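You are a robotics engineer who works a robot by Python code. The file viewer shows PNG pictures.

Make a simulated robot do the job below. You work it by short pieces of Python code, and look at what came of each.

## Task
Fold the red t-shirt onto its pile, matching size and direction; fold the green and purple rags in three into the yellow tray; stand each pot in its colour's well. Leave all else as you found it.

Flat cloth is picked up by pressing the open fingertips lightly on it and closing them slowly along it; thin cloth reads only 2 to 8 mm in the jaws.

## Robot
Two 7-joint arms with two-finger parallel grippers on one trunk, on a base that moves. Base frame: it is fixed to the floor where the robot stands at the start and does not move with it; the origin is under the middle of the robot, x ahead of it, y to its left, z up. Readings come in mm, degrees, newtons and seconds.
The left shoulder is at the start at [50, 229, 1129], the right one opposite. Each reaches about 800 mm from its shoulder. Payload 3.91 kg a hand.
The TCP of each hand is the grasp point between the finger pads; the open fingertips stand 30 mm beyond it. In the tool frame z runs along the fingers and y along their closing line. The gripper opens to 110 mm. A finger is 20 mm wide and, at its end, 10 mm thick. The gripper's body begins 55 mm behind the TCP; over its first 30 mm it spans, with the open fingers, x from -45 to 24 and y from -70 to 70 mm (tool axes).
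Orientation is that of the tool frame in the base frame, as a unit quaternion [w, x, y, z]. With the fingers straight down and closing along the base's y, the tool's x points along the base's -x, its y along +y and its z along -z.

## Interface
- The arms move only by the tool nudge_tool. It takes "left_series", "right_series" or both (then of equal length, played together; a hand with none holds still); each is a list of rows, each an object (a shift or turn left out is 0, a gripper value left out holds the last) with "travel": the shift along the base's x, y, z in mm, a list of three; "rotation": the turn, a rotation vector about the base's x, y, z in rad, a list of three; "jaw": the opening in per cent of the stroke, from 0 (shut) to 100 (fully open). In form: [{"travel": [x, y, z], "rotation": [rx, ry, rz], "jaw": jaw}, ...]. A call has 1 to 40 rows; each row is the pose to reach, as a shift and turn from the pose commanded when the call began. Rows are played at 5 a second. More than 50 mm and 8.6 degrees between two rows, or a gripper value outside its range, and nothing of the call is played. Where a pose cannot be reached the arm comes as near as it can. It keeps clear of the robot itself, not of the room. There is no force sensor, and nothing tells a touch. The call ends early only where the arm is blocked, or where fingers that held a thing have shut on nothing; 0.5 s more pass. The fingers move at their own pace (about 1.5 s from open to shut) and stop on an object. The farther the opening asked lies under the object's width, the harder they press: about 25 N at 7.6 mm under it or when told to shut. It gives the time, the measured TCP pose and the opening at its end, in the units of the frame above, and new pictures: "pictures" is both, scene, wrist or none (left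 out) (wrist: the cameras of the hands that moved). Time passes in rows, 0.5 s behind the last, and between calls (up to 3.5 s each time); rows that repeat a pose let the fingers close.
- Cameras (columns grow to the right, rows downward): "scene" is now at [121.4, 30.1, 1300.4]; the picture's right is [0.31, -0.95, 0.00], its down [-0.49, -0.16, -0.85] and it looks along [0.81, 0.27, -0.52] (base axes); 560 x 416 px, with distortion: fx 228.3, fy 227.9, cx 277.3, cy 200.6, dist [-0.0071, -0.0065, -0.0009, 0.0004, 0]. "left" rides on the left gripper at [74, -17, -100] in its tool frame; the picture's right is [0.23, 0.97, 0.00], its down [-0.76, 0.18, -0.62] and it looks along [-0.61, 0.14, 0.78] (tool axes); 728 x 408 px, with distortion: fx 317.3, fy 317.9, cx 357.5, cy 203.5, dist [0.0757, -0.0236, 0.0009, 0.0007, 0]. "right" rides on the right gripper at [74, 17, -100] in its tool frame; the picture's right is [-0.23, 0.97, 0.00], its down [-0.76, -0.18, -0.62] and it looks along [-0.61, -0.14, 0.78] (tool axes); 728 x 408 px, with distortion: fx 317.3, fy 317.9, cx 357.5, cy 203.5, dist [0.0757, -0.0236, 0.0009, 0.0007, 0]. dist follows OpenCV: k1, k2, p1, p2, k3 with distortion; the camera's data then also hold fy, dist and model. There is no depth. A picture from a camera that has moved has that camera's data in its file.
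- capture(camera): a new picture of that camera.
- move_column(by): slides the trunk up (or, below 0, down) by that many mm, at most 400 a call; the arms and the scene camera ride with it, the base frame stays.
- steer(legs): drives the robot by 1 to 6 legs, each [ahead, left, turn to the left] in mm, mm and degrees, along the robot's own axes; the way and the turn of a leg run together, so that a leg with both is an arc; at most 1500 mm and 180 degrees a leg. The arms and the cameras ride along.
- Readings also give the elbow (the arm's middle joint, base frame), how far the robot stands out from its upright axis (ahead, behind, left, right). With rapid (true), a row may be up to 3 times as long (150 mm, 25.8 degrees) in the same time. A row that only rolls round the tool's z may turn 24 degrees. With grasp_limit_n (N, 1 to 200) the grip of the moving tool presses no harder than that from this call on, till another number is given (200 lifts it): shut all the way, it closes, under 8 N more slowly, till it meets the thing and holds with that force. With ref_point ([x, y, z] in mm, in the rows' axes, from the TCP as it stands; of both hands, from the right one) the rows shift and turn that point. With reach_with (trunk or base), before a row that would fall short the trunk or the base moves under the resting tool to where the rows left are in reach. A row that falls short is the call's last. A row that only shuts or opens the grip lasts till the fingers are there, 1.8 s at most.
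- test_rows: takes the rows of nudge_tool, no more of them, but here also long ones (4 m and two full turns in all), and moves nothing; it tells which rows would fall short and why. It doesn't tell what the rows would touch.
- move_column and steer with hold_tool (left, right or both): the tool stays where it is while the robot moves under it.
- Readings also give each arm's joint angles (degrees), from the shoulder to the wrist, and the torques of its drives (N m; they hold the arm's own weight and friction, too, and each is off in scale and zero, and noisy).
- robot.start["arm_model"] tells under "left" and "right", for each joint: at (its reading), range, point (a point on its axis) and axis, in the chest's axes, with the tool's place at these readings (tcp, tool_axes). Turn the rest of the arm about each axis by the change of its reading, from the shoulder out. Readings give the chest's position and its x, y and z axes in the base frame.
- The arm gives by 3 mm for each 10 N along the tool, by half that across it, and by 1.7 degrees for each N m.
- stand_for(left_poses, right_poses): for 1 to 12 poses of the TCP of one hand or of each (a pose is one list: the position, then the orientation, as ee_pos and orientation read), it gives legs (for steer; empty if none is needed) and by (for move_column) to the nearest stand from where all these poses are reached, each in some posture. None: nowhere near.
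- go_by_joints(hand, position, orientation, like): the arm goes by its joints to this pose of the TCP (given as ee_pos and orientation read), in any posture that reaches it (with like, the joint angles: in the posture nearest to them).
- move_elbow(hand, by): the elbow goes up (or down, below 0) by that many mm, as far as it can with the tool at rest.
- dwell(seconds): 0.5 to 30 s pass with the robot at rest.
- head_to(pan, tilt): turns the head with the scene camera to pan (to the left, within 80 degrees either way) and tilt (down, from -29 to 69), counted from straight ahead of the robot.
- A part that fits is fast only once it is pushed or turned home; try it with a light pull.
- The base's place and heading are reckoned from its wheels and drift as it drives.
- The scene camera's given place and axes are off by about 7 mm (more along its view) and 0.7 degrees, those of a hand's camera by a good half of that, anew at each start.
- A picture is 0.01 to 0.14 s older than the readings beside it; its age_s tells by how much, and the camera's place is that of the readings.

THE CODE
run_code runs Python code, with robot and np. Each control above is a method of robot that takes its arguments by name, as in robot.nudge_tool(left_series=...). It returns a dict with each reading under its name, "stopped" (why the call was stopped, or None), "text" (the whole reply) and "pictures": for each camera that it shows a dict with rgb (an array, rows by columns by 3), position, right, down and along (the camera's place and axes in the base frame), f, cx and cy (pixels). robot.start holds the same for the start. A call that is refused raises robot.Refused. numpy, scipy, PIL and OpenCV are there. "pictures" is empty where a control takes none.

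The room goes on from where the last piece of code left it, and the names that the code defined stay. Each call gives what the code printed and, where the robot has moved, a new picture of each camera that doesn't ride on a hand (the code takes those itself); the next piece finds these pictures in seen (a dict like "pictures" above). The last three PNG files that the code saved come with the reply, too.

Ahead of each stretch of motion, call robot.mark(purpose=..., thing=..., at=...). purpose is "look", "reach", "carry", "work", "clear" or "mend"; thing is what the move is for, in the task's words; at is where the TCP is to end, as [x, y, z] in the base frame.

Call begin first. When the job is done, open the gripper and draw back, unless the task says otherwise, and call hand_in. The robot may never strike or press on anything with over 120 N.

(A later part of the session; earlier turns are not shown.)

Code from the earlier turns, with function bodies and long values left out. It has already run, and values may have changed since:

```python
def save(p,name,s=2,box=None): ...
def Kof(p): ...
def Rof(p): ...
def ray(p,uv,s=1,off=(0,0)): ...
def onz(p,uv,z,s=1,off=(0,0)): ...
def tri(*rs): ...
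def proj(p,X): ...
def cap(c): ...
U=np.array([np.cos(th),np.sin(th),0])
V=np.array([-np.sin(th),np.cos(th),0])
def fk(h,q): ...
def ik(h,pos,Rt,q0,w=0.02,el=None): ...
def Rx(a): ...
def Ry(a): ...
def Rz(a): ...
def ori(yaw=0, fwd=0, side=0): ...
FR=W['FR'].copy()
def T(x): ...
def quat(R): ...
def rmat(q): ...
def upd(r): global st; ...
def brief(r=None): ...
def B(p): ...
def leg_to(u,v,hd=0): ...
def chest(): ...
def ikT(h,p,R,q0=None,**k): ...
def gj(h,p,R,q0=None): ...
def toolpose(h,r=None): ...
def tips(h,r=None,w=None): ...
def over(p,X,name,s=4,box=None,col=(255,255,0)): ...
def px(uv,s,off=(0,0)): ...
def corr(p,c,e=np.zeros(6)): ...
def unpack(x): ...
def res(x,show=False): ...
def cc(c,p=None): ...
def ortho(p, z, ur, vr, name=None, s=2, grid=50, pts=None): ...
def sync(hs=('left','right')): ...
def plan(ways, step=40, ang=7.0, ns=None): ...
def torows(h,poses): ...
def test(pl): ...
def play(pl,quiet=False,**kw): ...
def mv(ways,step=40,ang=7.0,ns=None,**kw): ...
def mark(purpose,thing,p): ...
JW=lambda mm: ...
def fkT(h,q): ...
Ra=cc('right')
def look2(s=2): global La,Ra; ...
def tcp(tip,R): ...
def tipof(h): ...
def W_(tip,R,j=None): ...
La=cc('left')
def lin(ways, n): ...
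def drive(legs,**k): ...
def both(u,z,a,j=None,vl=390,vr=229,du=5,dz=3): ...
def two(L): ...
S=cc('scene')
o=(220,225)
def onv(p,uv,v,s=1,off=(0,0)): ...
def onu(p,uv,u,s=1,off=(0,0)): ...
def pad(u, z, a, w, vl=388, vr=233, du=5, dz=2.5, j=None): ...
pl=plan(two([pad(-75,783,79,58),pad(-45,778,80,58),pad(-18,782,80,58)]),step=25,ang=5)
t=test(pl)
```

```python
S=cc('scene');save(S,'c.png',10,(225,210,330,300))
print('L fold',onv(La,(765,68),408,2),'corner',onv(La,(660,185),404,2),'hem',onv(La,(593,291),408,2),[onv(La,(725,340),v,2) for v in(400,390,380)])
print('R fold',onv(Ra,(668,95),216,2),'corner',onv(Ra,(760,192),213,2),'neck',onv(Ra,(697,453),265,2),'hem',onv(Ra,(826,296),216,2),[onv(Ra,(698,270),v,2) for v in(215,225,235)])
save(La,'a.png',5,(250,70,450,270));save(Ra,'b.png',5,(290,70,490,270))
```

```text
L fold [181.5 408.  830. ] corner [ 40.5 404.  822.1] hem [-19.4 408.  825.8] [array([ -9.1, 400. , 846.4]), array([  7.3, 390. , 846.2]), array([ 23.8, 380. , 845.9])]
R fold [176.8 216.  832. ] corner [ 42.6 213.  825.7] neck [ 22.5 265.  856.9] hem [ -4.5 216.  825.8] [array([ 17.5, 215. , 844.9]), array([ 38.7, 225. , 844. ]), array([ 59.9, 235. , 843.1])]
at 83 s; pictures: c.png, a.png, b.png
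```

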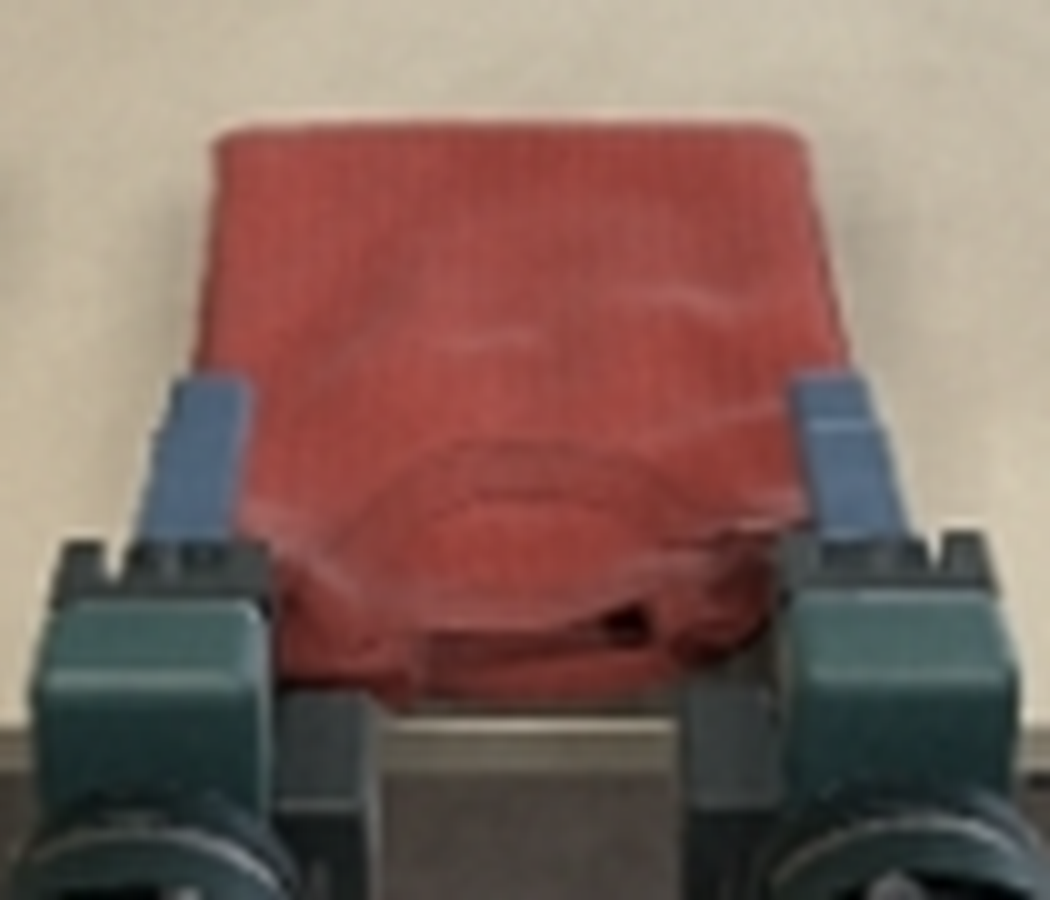

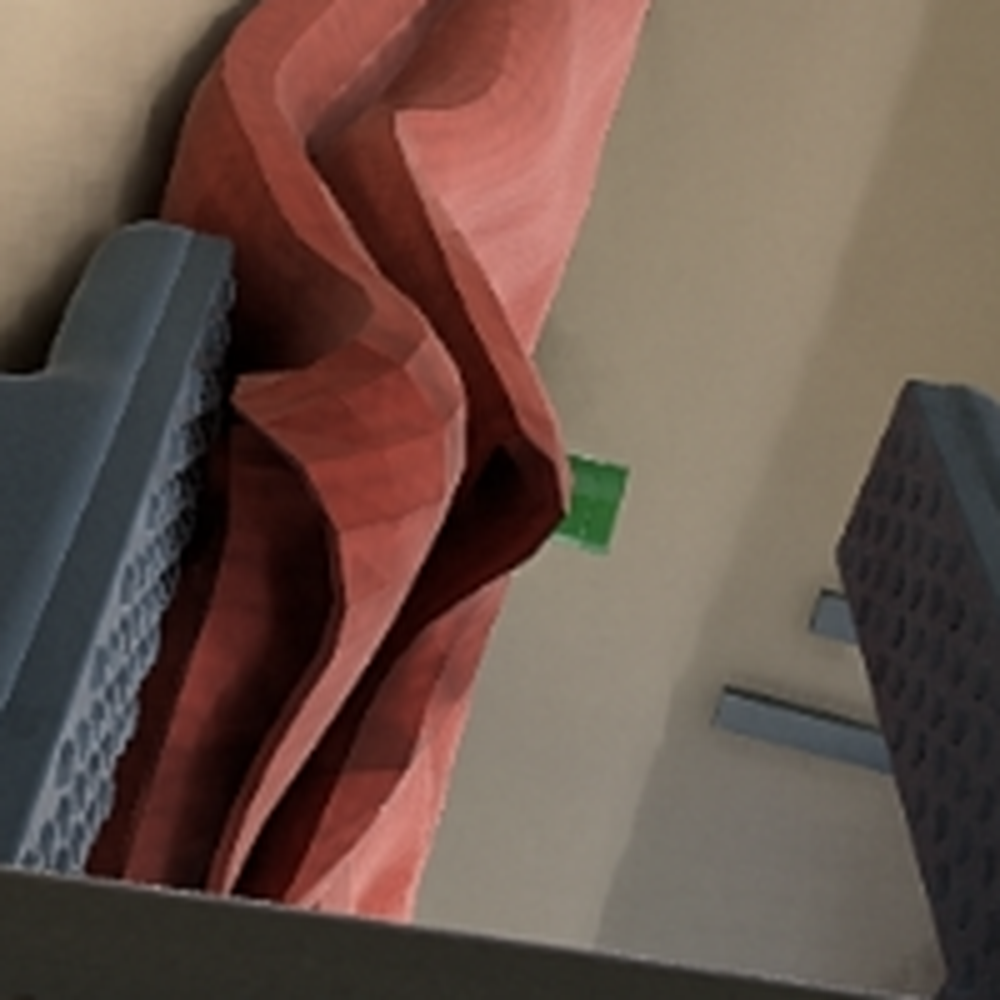

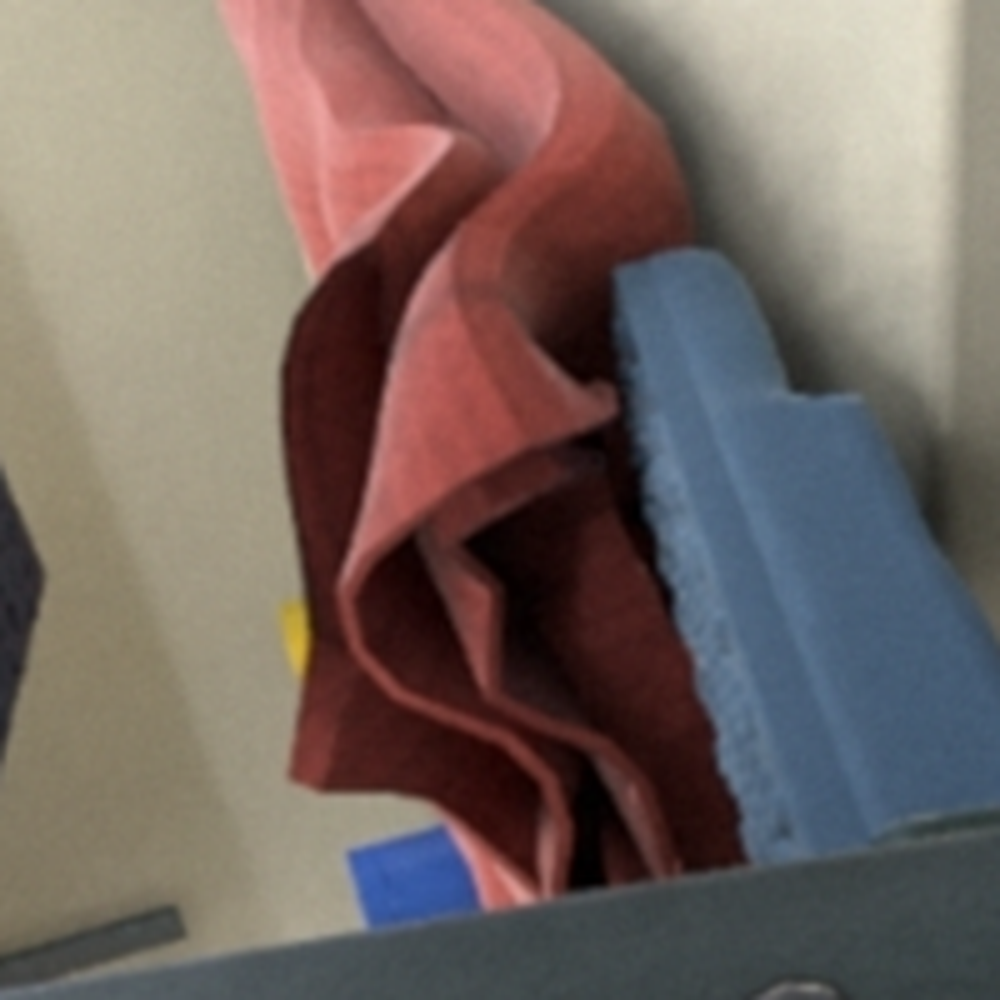

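```python
mark("mend","folded red t-shirt's collar edge",[-48,388,812])
mv(two([pad(-15,814.5,80,58),pad(-24,808,80,58),pad(-24,778,80,58)]),ns=[4,1,3]);look2();S=cc('scene');save(S,'c.png',10,(225,210,330,300))
```

```text
t 85.3 stopped None base [-69.5, 43.5, 9.7] chest [-70.8, 44.0, 1128.4] out [500.0, 300.0, 410.0, 430.0]
  left T [-49.6 388.4 810.4] w 58.7 q [  59.    24.4 -114.4  106.9  -29.   -93.4   24.1] el [-214.   659.3  972. ] tq [14.8  0.3  5.6  2.4 -0.8 -0.4 -0. ]
  right T [-43.8 233.2 813.8] w 58.1 q [  50.    30.3 -102.6  108.1  -35.8  -85.7   16.1] el [-252.8  -50.   947. ] tq [11.1  0.2  4.3  3.7 -0.9 -0.2 -0.1]
  err {'left': array([-1.1,  0.4, -1.4]), 'right': array([-0.3,  0.2, -0.5])}
at 85 s; pictures: scene, a.png, b.png, c.png
```

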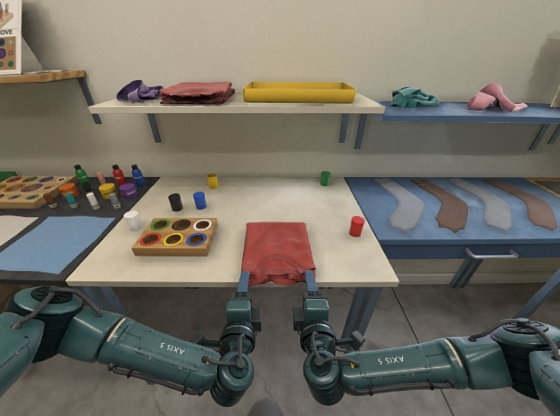

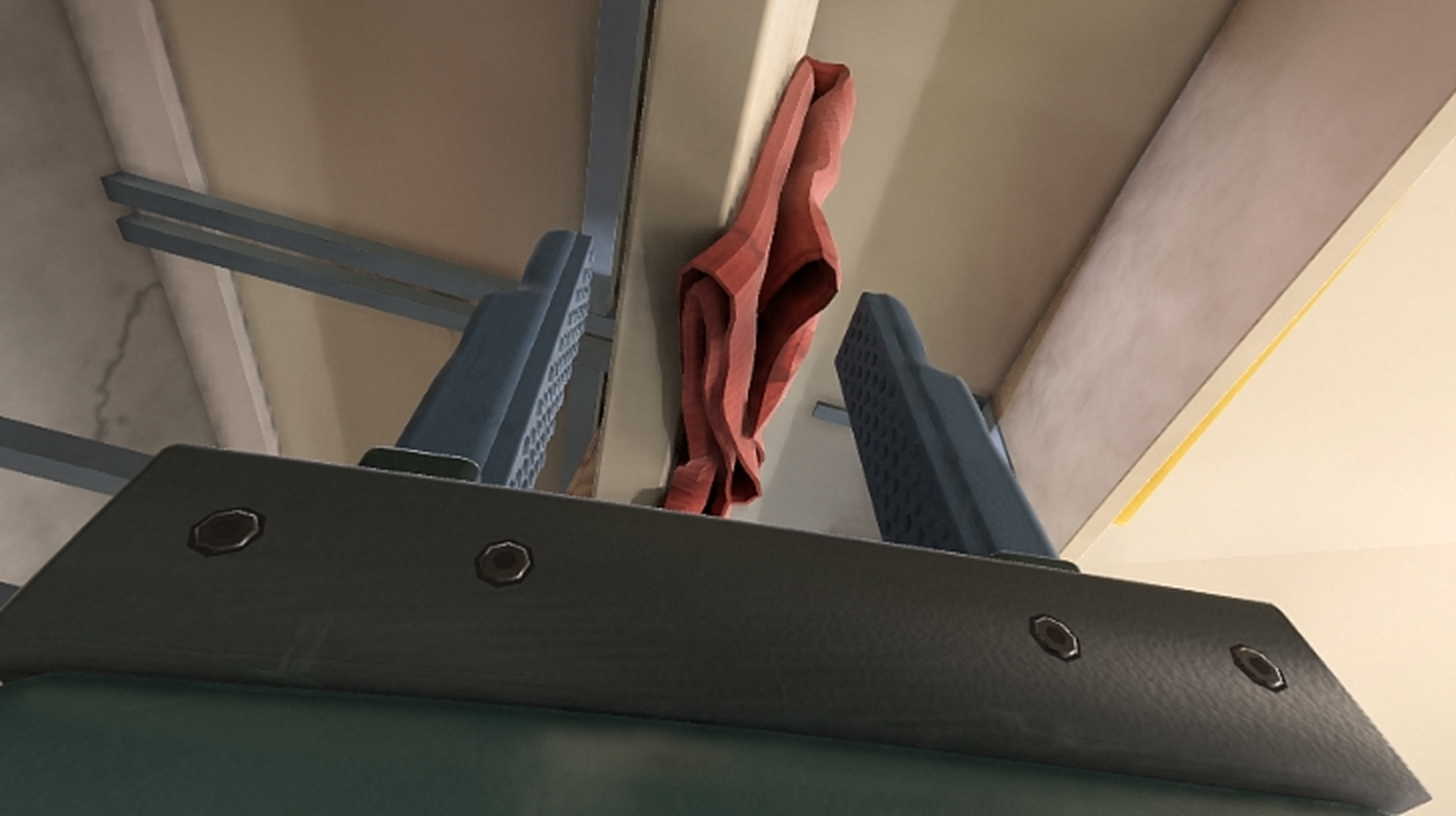

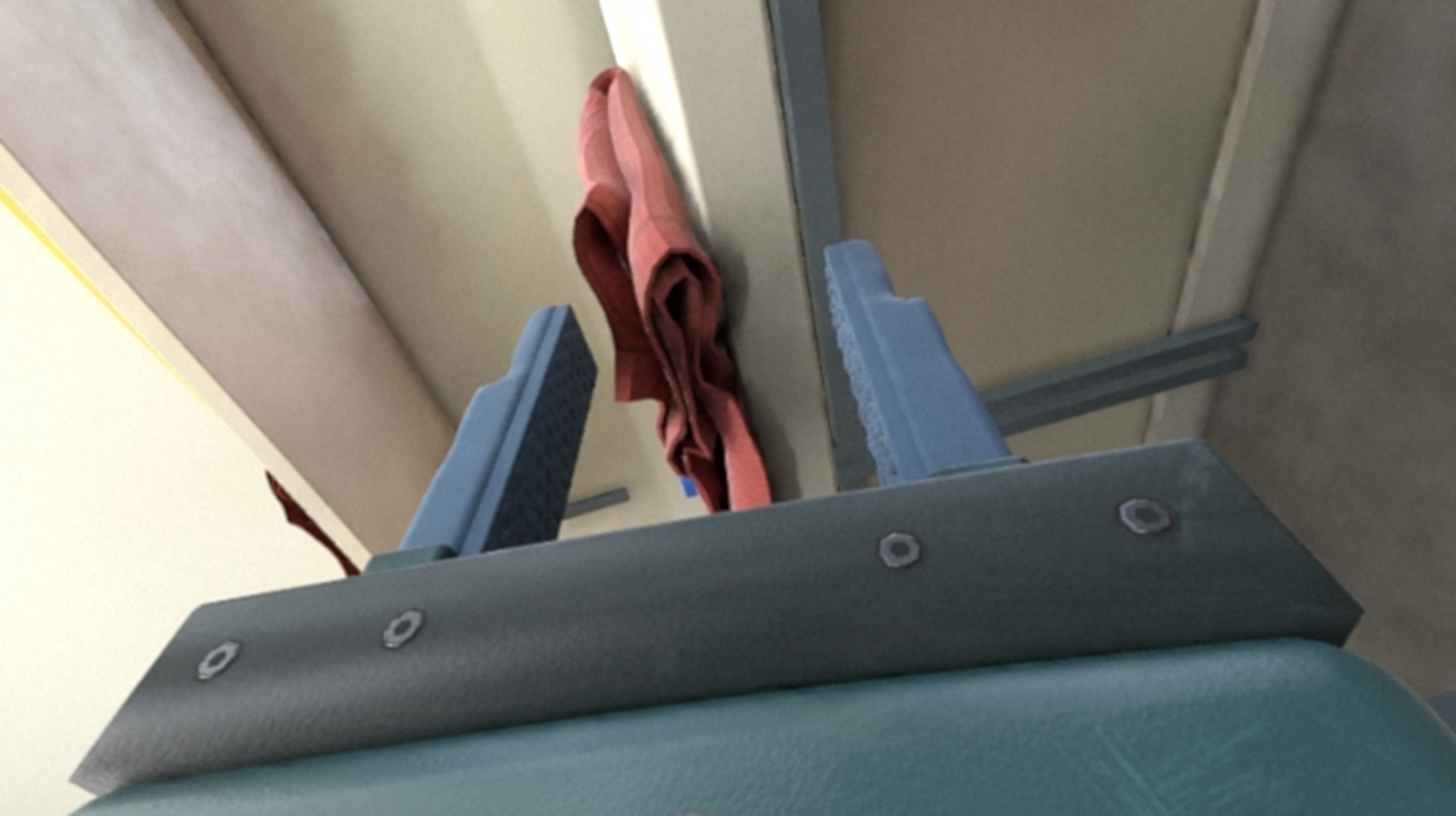

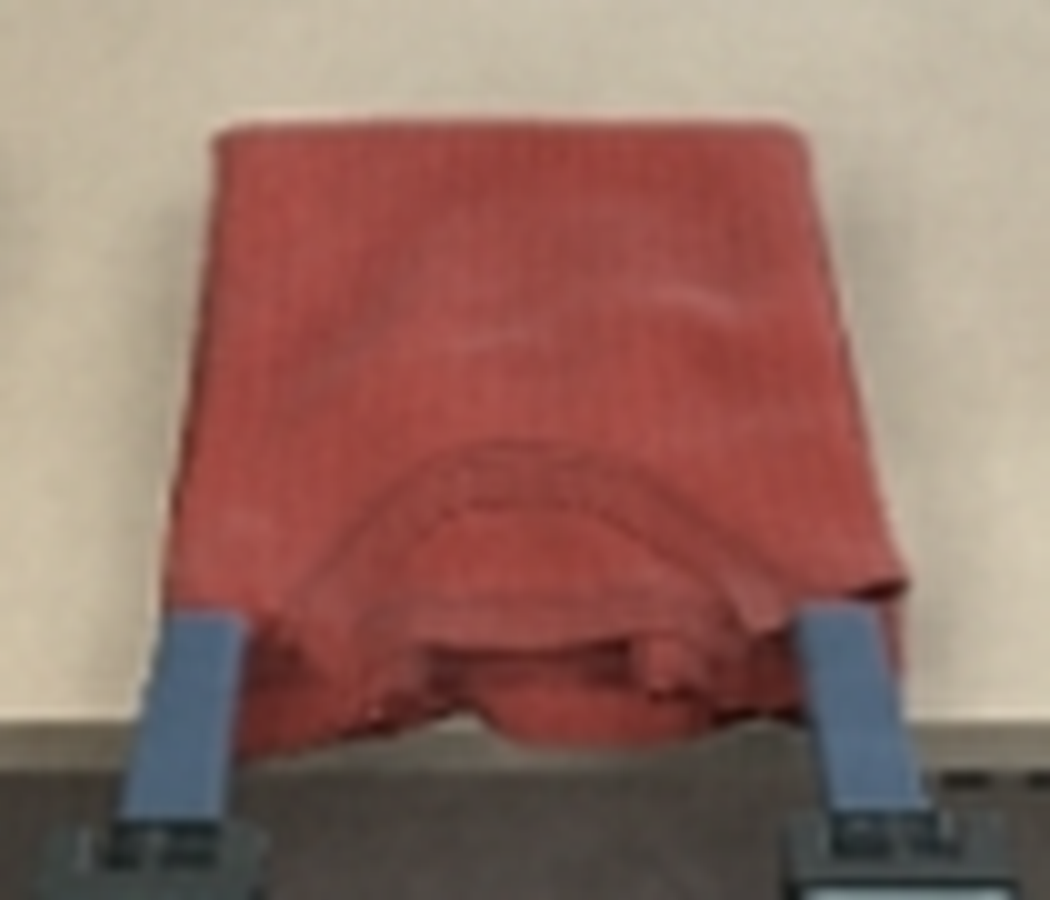

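```python
o=(225,210)
for nm,p,a,b in [('R corner',Ra,(590,190),(907,578)),('R necktip',Ra,(617,400),(752,635)),('L necktip',La,(758,497),(355,712)),('R flap',Ra,(683,475),(655,690)),('L fold',La,(850,68),(216,140)),('R fold',Ra,(590,90),(803,135))]:
    X,e=tri(ray(p,a,2),ray(S,b,10,o));print(nm,T(X),e)
print('hemL',onv(La,(683,272),408,2),'hemR',onv(Ra,(678,252),216,2))
save(La,'a.png',6,(290,90,450,270));save(Ra,'b.png',6,(260,80,420,270));ortho(S,806,(-70,230),(170,450),'c.png',3.5,grid=25)
```

```text
R corner [ 16.2 210.8 825.8] [2.8, 2.8]
R necktip [ -9.5 254.8 835.2] [2.4, 2.4]
L necktip [-33.9 352.  829.5] [4.2, 4.2]
R flap [-17.5 279.3 824.9] [2.6, 2.6]
L fold [192.6 410.8 828.8] [2.9, 2.9]
R fold [200.8 220.1 826. ] [1.3, 1.3]
hemL [-50.8 408.  799.9] hemR [-15.6 216.  810.8]
at 85 s; pictures: a.png, b.png, c.png
```

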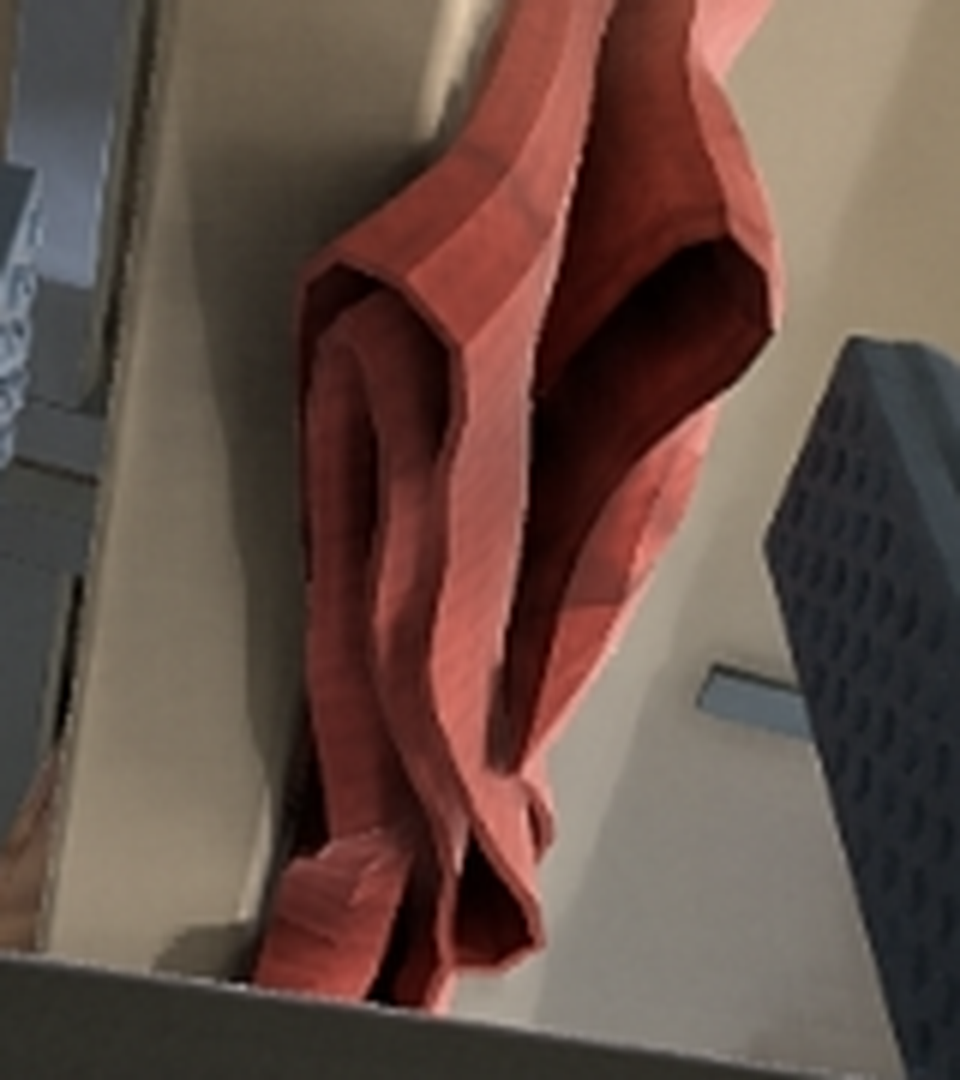

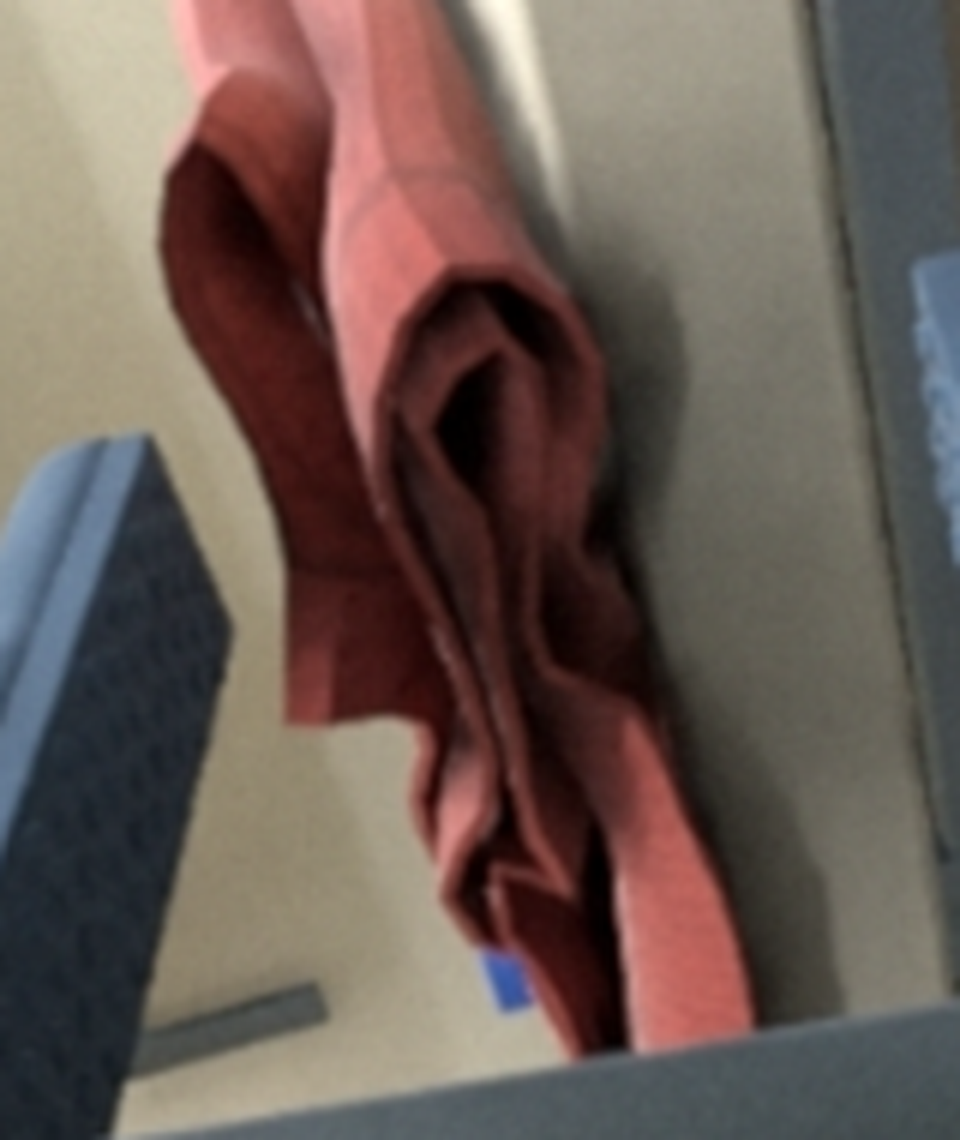

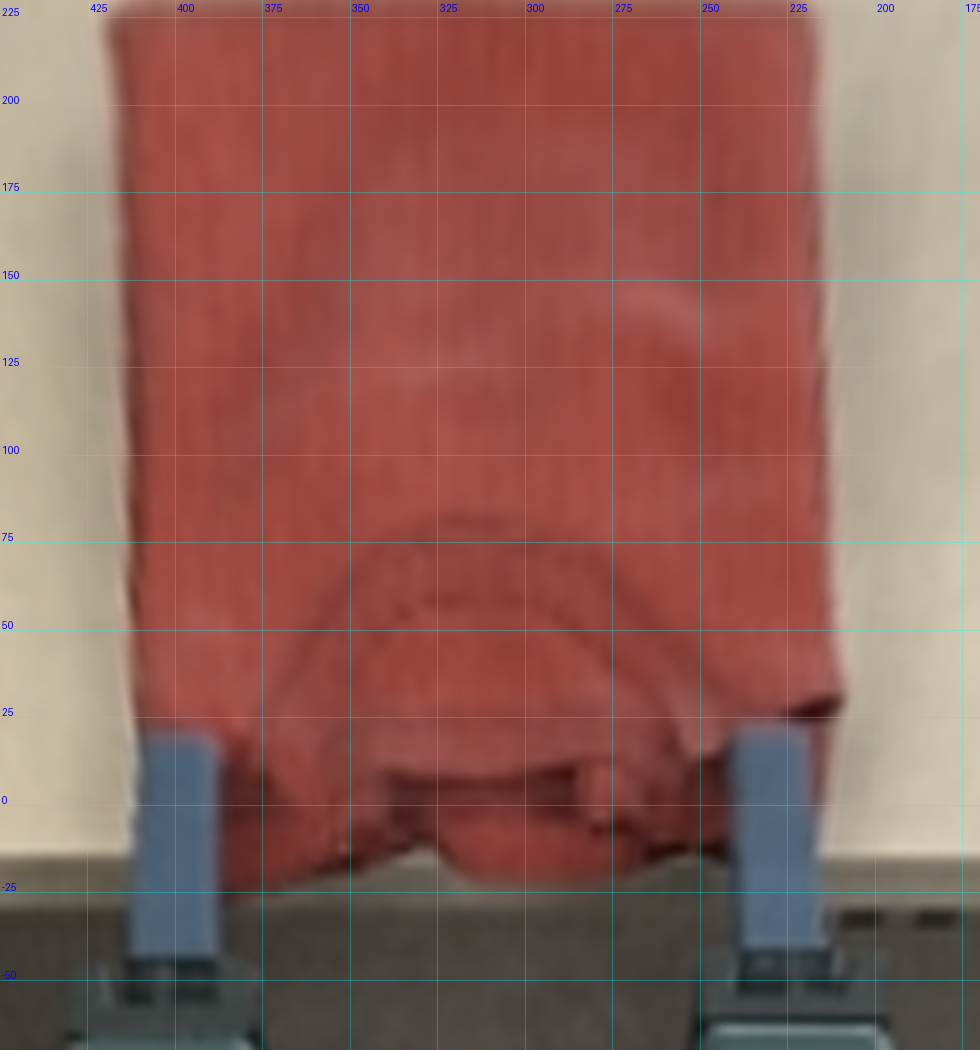

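```python
mark("mend","draw the red t-shirt's collar half forward",[15,385,840])
def b2(u,z,a,j=None): return both(u,z,a,j,387,238,5,2.5)
mv(two([b2(-45,825,76,JW(48)),b2(-20,870,66,JW(25)),b2(45,858,57,JW(4)),b2(62,835,55,JW(2)),b2(62,822,55),b2(40,822,55)]),step=30,ns=[0,0,0,1,2,4])
look2();S=cc('scene');save(S,'c.png',10,(225,210,330,300))
```

```text
t 88.5 stopped None base [-69.5, 43.5, 9.7] chest [-70.9, 43.9, 1128.0] out [560.0, 300.0, 420.0, 420.0]
  left T [ 14.4 387.  838.5] w 0.0 q [ 68.3  27.6 -99.2 105.9   9.1 -77.3   6.7] el [-195.   673.4 1020. ] tq [16.  -0.6  6.6  1.5 -0.7 -0.1  0.1]
  right T [ 19.7 237.8 842.3] w 0.0 q [ 60.   30.  -88.4 106.1   6.  -76.   -3. ] el [-220.8  -47.5  988.8] tq [12.6  0.4  5.   2.6 -0.8  0.1 -0.1]
  err {'left': array([-1. ,  0. , -0.7]), 'right': array([-0.7, -0.2,  0.6])}
at 89 s; pictures: scene, a.png, b.png, c.png
```

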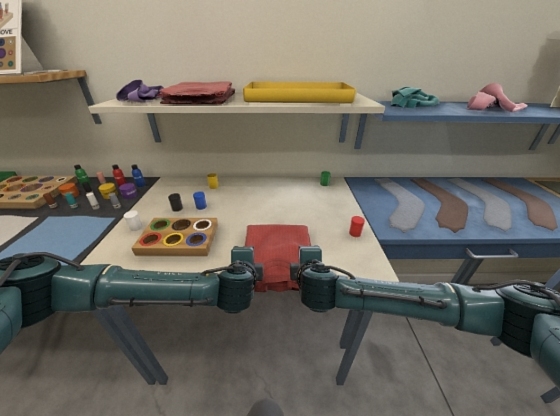

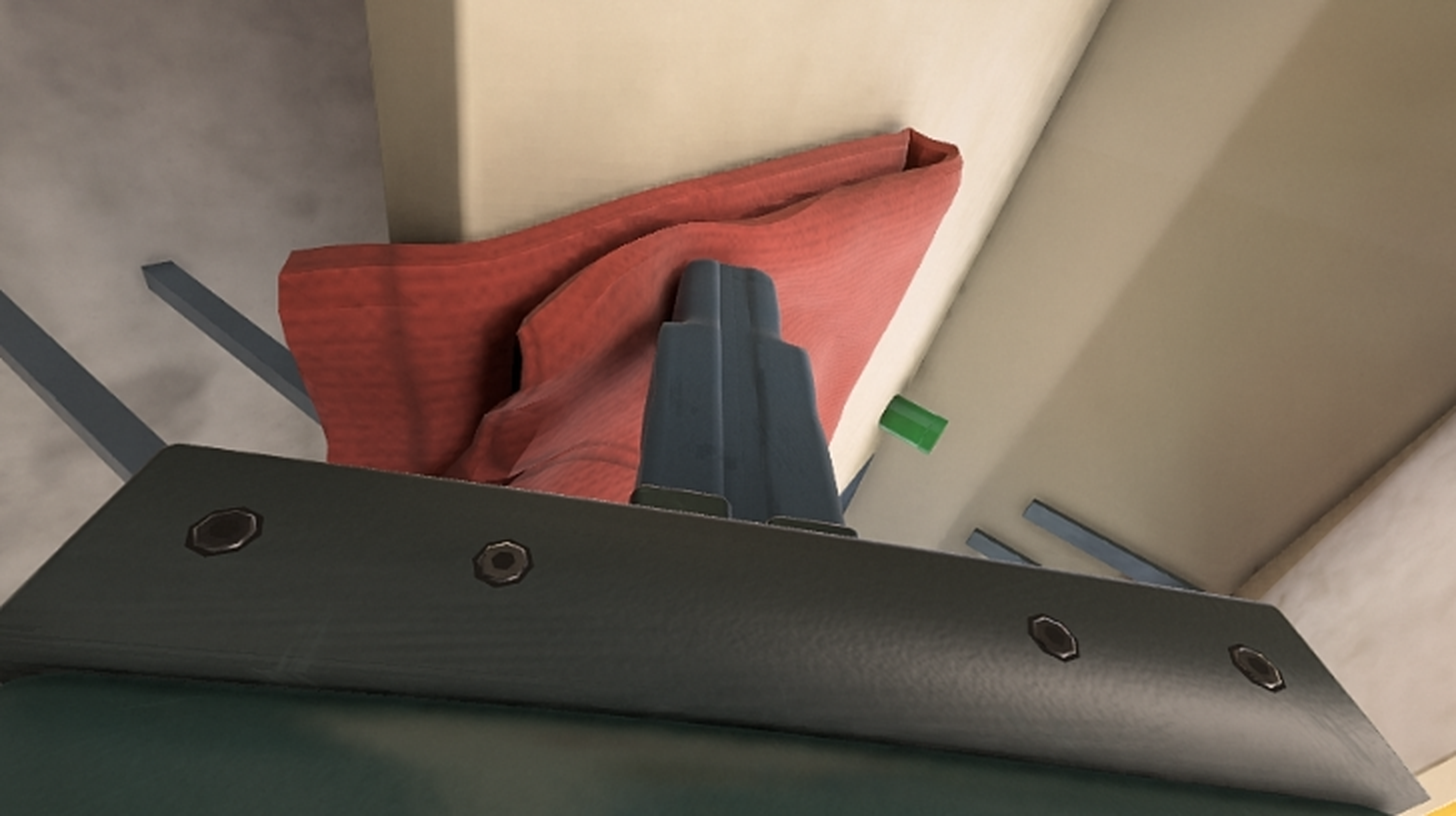

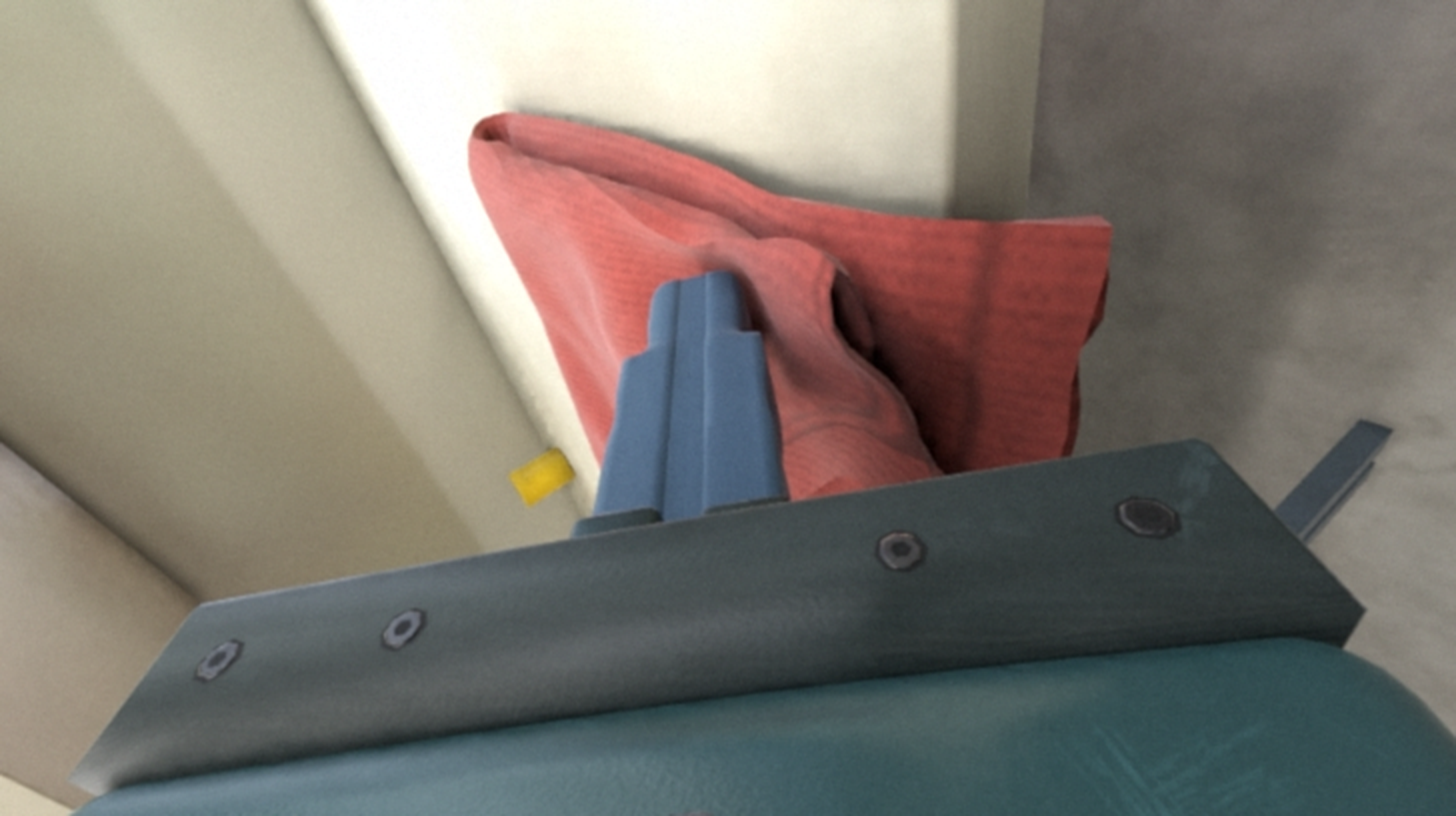

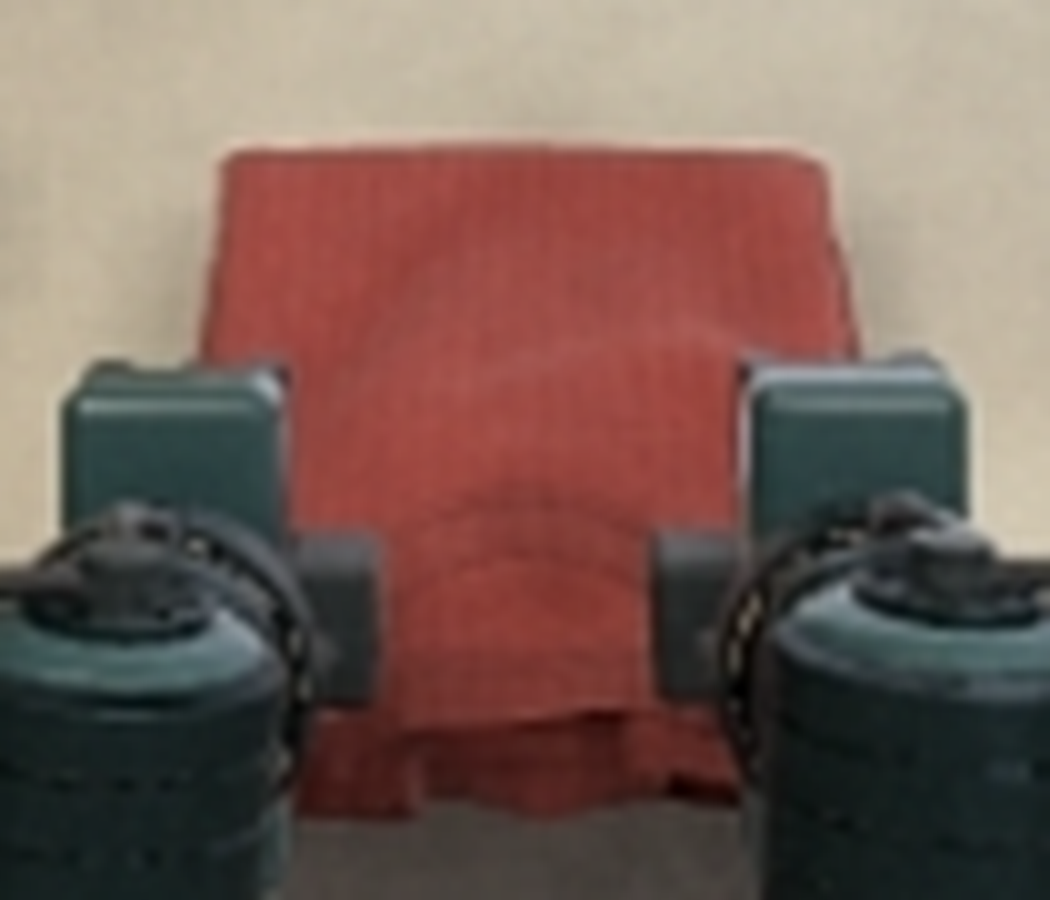

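```python
def b3(u,z,a,j=None,vl=373,vr=254,yw=10,du=5,dz=2.5):
    return W_([u,vl,z],Rz(-yw)@ori(-90,a),j),W_([u+du,vr,z+dz],Rz(yw)@ori(90,a),j)
def pad3(u,z,a,w,j=None,**k): return b3(u+w/2*np.cos(np.radians(a)),z+w/2*np.sin(np.radians(a)),a,JW(w) if j is None else j,**k)
pl=plan(two([b2(26,822,55),b2(24,838,56),b2(-20,872,64,JW(15)),b3(-85,850,76,JW(45),380,246,6),pad3(-90,775,86,66)]),step=30,ns=[3,1,0,0,0]);t=test(pl)
if 'every row' in t['text']:
    play(pl);look2();S=cc('scene');save(S,'c.png',10,(225,215,330,305))
```

```text
11 rows: every row is in reach
t 92.5 stopped None base [-69.5, 43.5, 9.7] chest [-70.6, 44.2, 1129.3] out [430.0, 300.0, 420.0, 450.0]
  left T [-117.2  378.5  810.1] w 66.4 q [  52.8   27.4 -119.6  113.   -47.3  -94.6   22.7] el [-238.5  674.9  950.1] tq [12.2  0.6  4.7  3.2 -0.9 -0.4 -0. ]
  right T [-112.3  248.8  812.5] w 65.5 q [  46.4   32.8 -110.9  114.   -51.8  -86.6   18.5] el [-271.5  -62.7  937. ] tq [ 9.3  1.1  3.6  4.2 -1.  -0.2 -0.1]
  err {'left': array([-0. ,  0.3,  0.1]), 'right': array([-0.2,  0. , -0. ])}
at 93 s; pictures: scene, a.png, b.png, c.png
```

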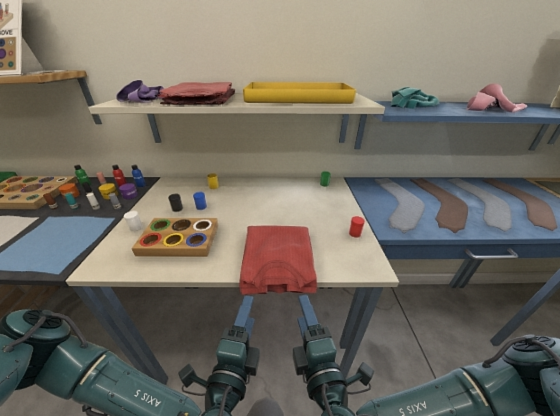

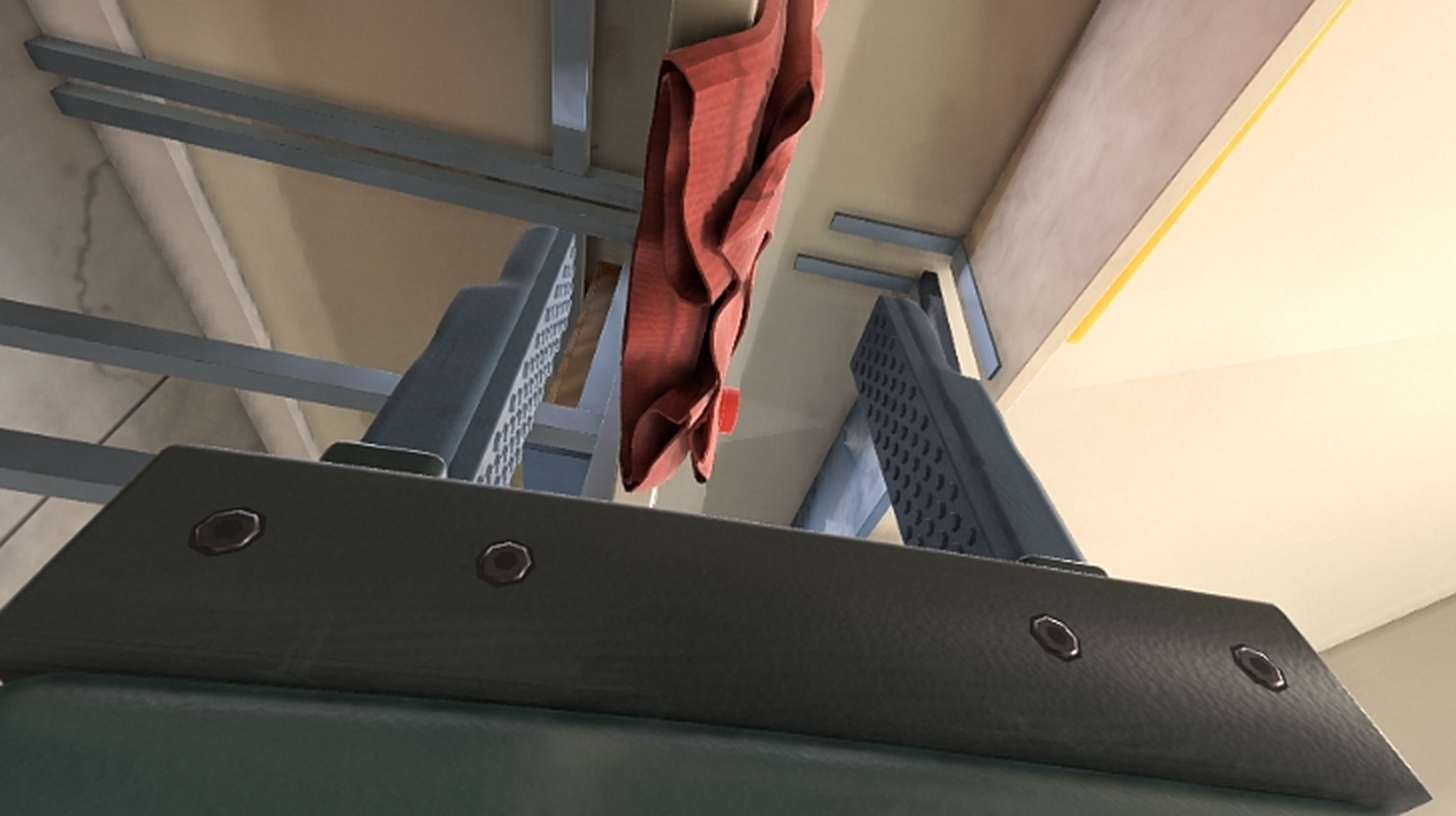

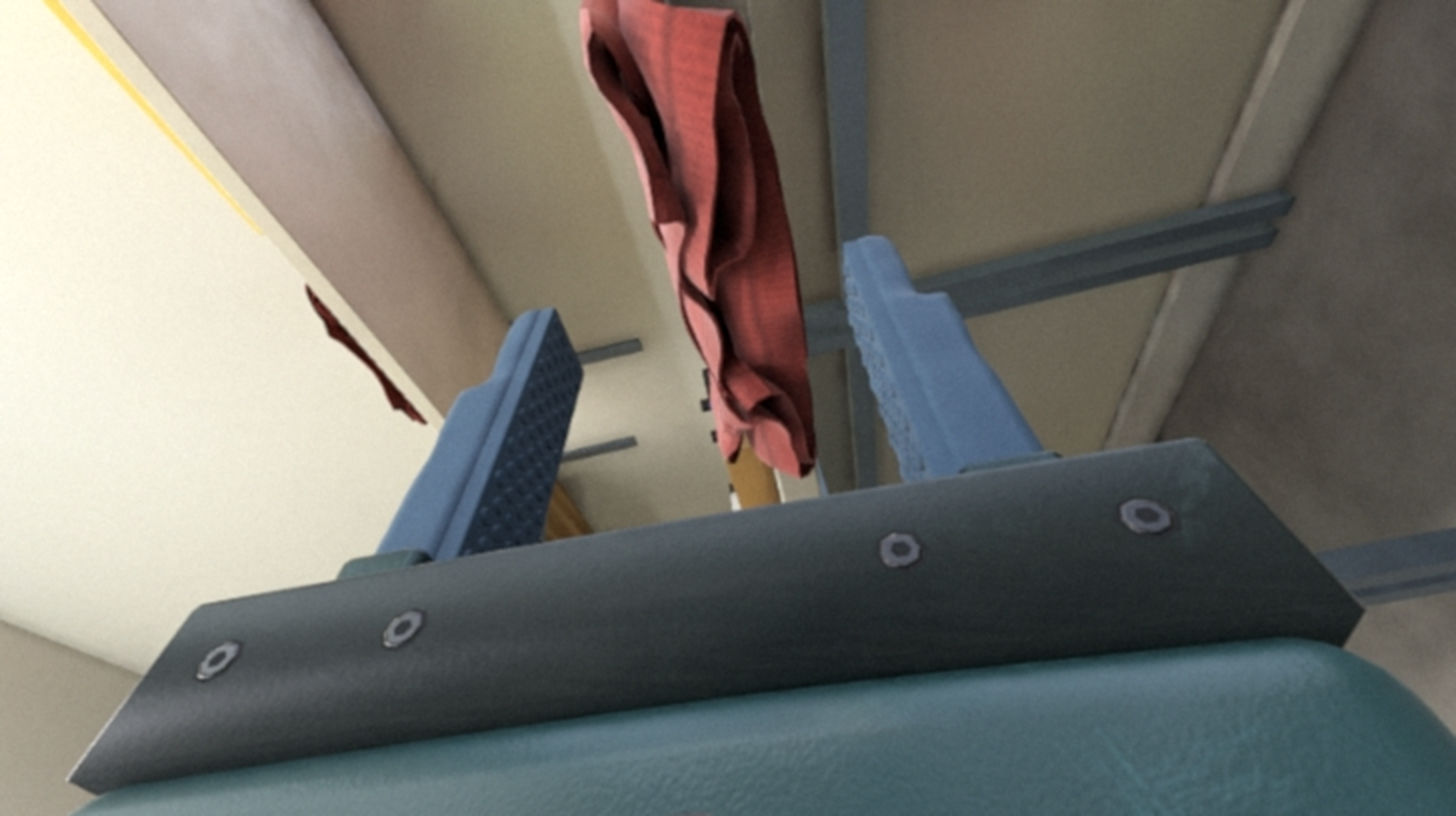

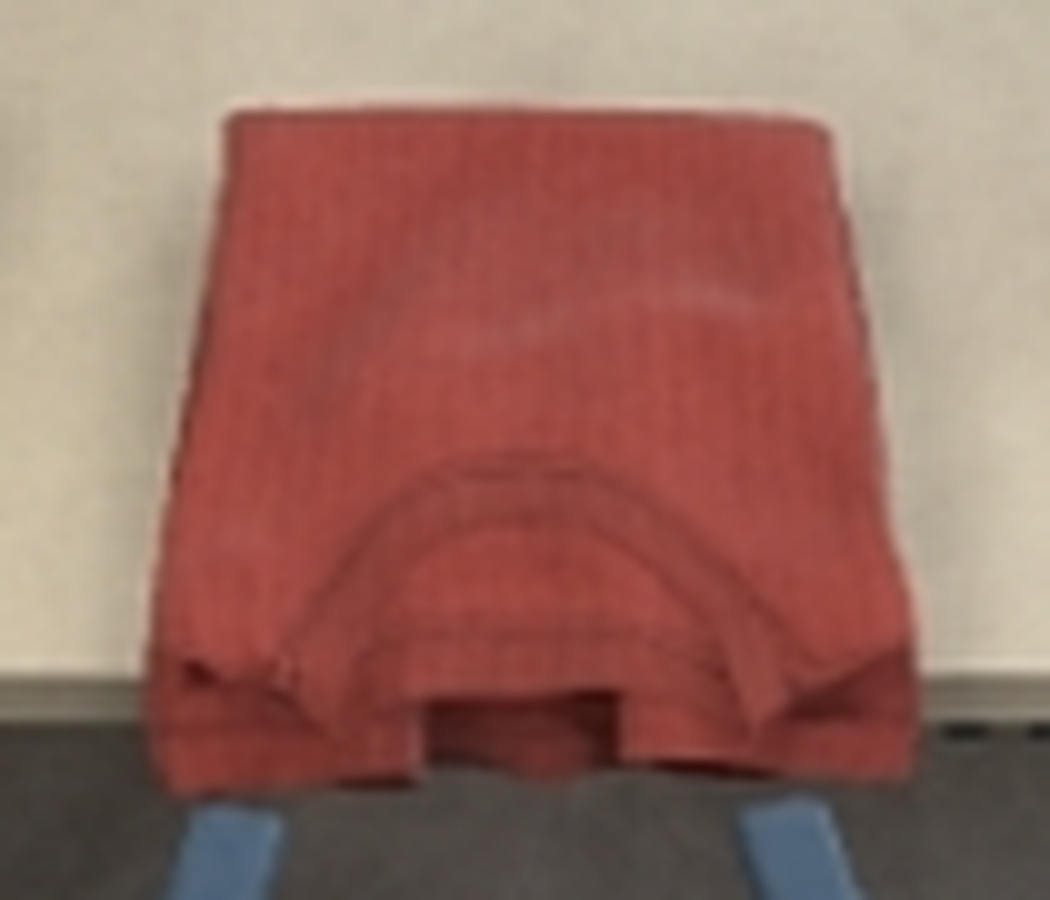

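```python
o=(225,215)
for nm,rs in [('hemL',[ray(La,(664,62),2),ray(Ra,(803,477),2),ray(S,(168,792),10,o)]),('hemR',[ray(La,(630,492),2),ray(Ra,(735,12),2),ray(S,(912,778),10,o)]),
  ('neckL',[ray(La,(722,250),2),ray(S,(335,738),10,o)]),('neckR',[ray(Ra,(654,224),2),ray(S,(757,738),10,o)]),('cornerL',[ray(La,(815,95),2),ray(Ra,(730,462),2),ray(S,(182,662),10,o)]),('cornerR',[ray(La,(702,482),2),ray(Ra,(585,25),2),ray(S,(910,638),10,o)]),
  ('flapL',[ray(La,(710,305),2),ray(S,(420,780),10,o)]),('flapR',[ray(Ra,(710,275),2),ray(S,(622,757),10,o)]),('low',[ray(La,(622,370),2),ray(Ra,(803,320),2)])]:
    X,e=tri(*rs);print(nm,T(X),e)
print(T(onz(S,(228,118),827,10,o)),T(onz(S,(828,125),827,10,o)),T(onz(S,(60,680),801,10,o)))
```

```text
hemL [-35.1 400.4 788. ] [4.7, 4.9, 3.1]
hemR [-35.3 213.3 791.9] [4.1, 4.3, 2.8]
neckL [-39.3 357.5 810. ] [3.5, 3.5]
neckR [-41.6 255.4 819.2] [2.3, 2.3]
cornerL [-21.6 396.1 822.9] [1.1, 2.7, 3.2]
cornerR [-19.9 213.2 826. ] [3.3, 4.1, 4.3]
flapL [-47.4 339.  808.8] [0.0, 0.0]
flapR [-34.9 285.2 806.8] [5.8, 5.8]
low [-43.3 298.3 784.1] [0.7, 0.7]
[183.3 408.9 827. ] [179.6 215.5 827. ] [-12.6 433.1 801. ]
at 93 s; pictures: none, as the robot has not moved
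```

```python
mark("reach","folded red t-shirt's collar edge",[-46,371,803])
kw=dict(vl=367,vr=251)
pl=plan(two([pad3(-55,768,88,68,**kw),pad3(-16,771,88,68,**kw),pad3(-16,783,88,62,**kw),pad3(-17,799,88,46,**kw)]),step=25,ns=[2,2,2,3]);t=test(pl)
if 'every row' in t['text']:
    play(pl);look2()
```

```text
9 rows: every row is in reach
t 94.8 stopped None base [-69.5, 43.5, 9.7] chest [-70.5, 44.3, 1128.1] out [500.0, 300.0, 420.0, 440.0]
  left T [-46.3 372.6 822.3] w 46.1 q [  57.7   26.8 -114.8  105.4  -42.8  -85.3   25.2] el [-222.   671.   969.1] tq [14.3  0.6  5.6  2.3 -1.  -0.5  0. ]
  right T [-40.7 245.1 825.8] w 45.7 q [  52.8   32.4 -107.6  106.8  -47.1  -78.4   22.5] el [-249.7  -60.8  959. ] tq [11.2  0.6  4.2  3.2 -1.  -0.3 -0.1]
  err {'left': array([-0.6,  0.4, -0.7]), 'right': array([ 0.1, -0.7,  0.3])}
at 95 s; pictures: scene, a.png, b.png
```

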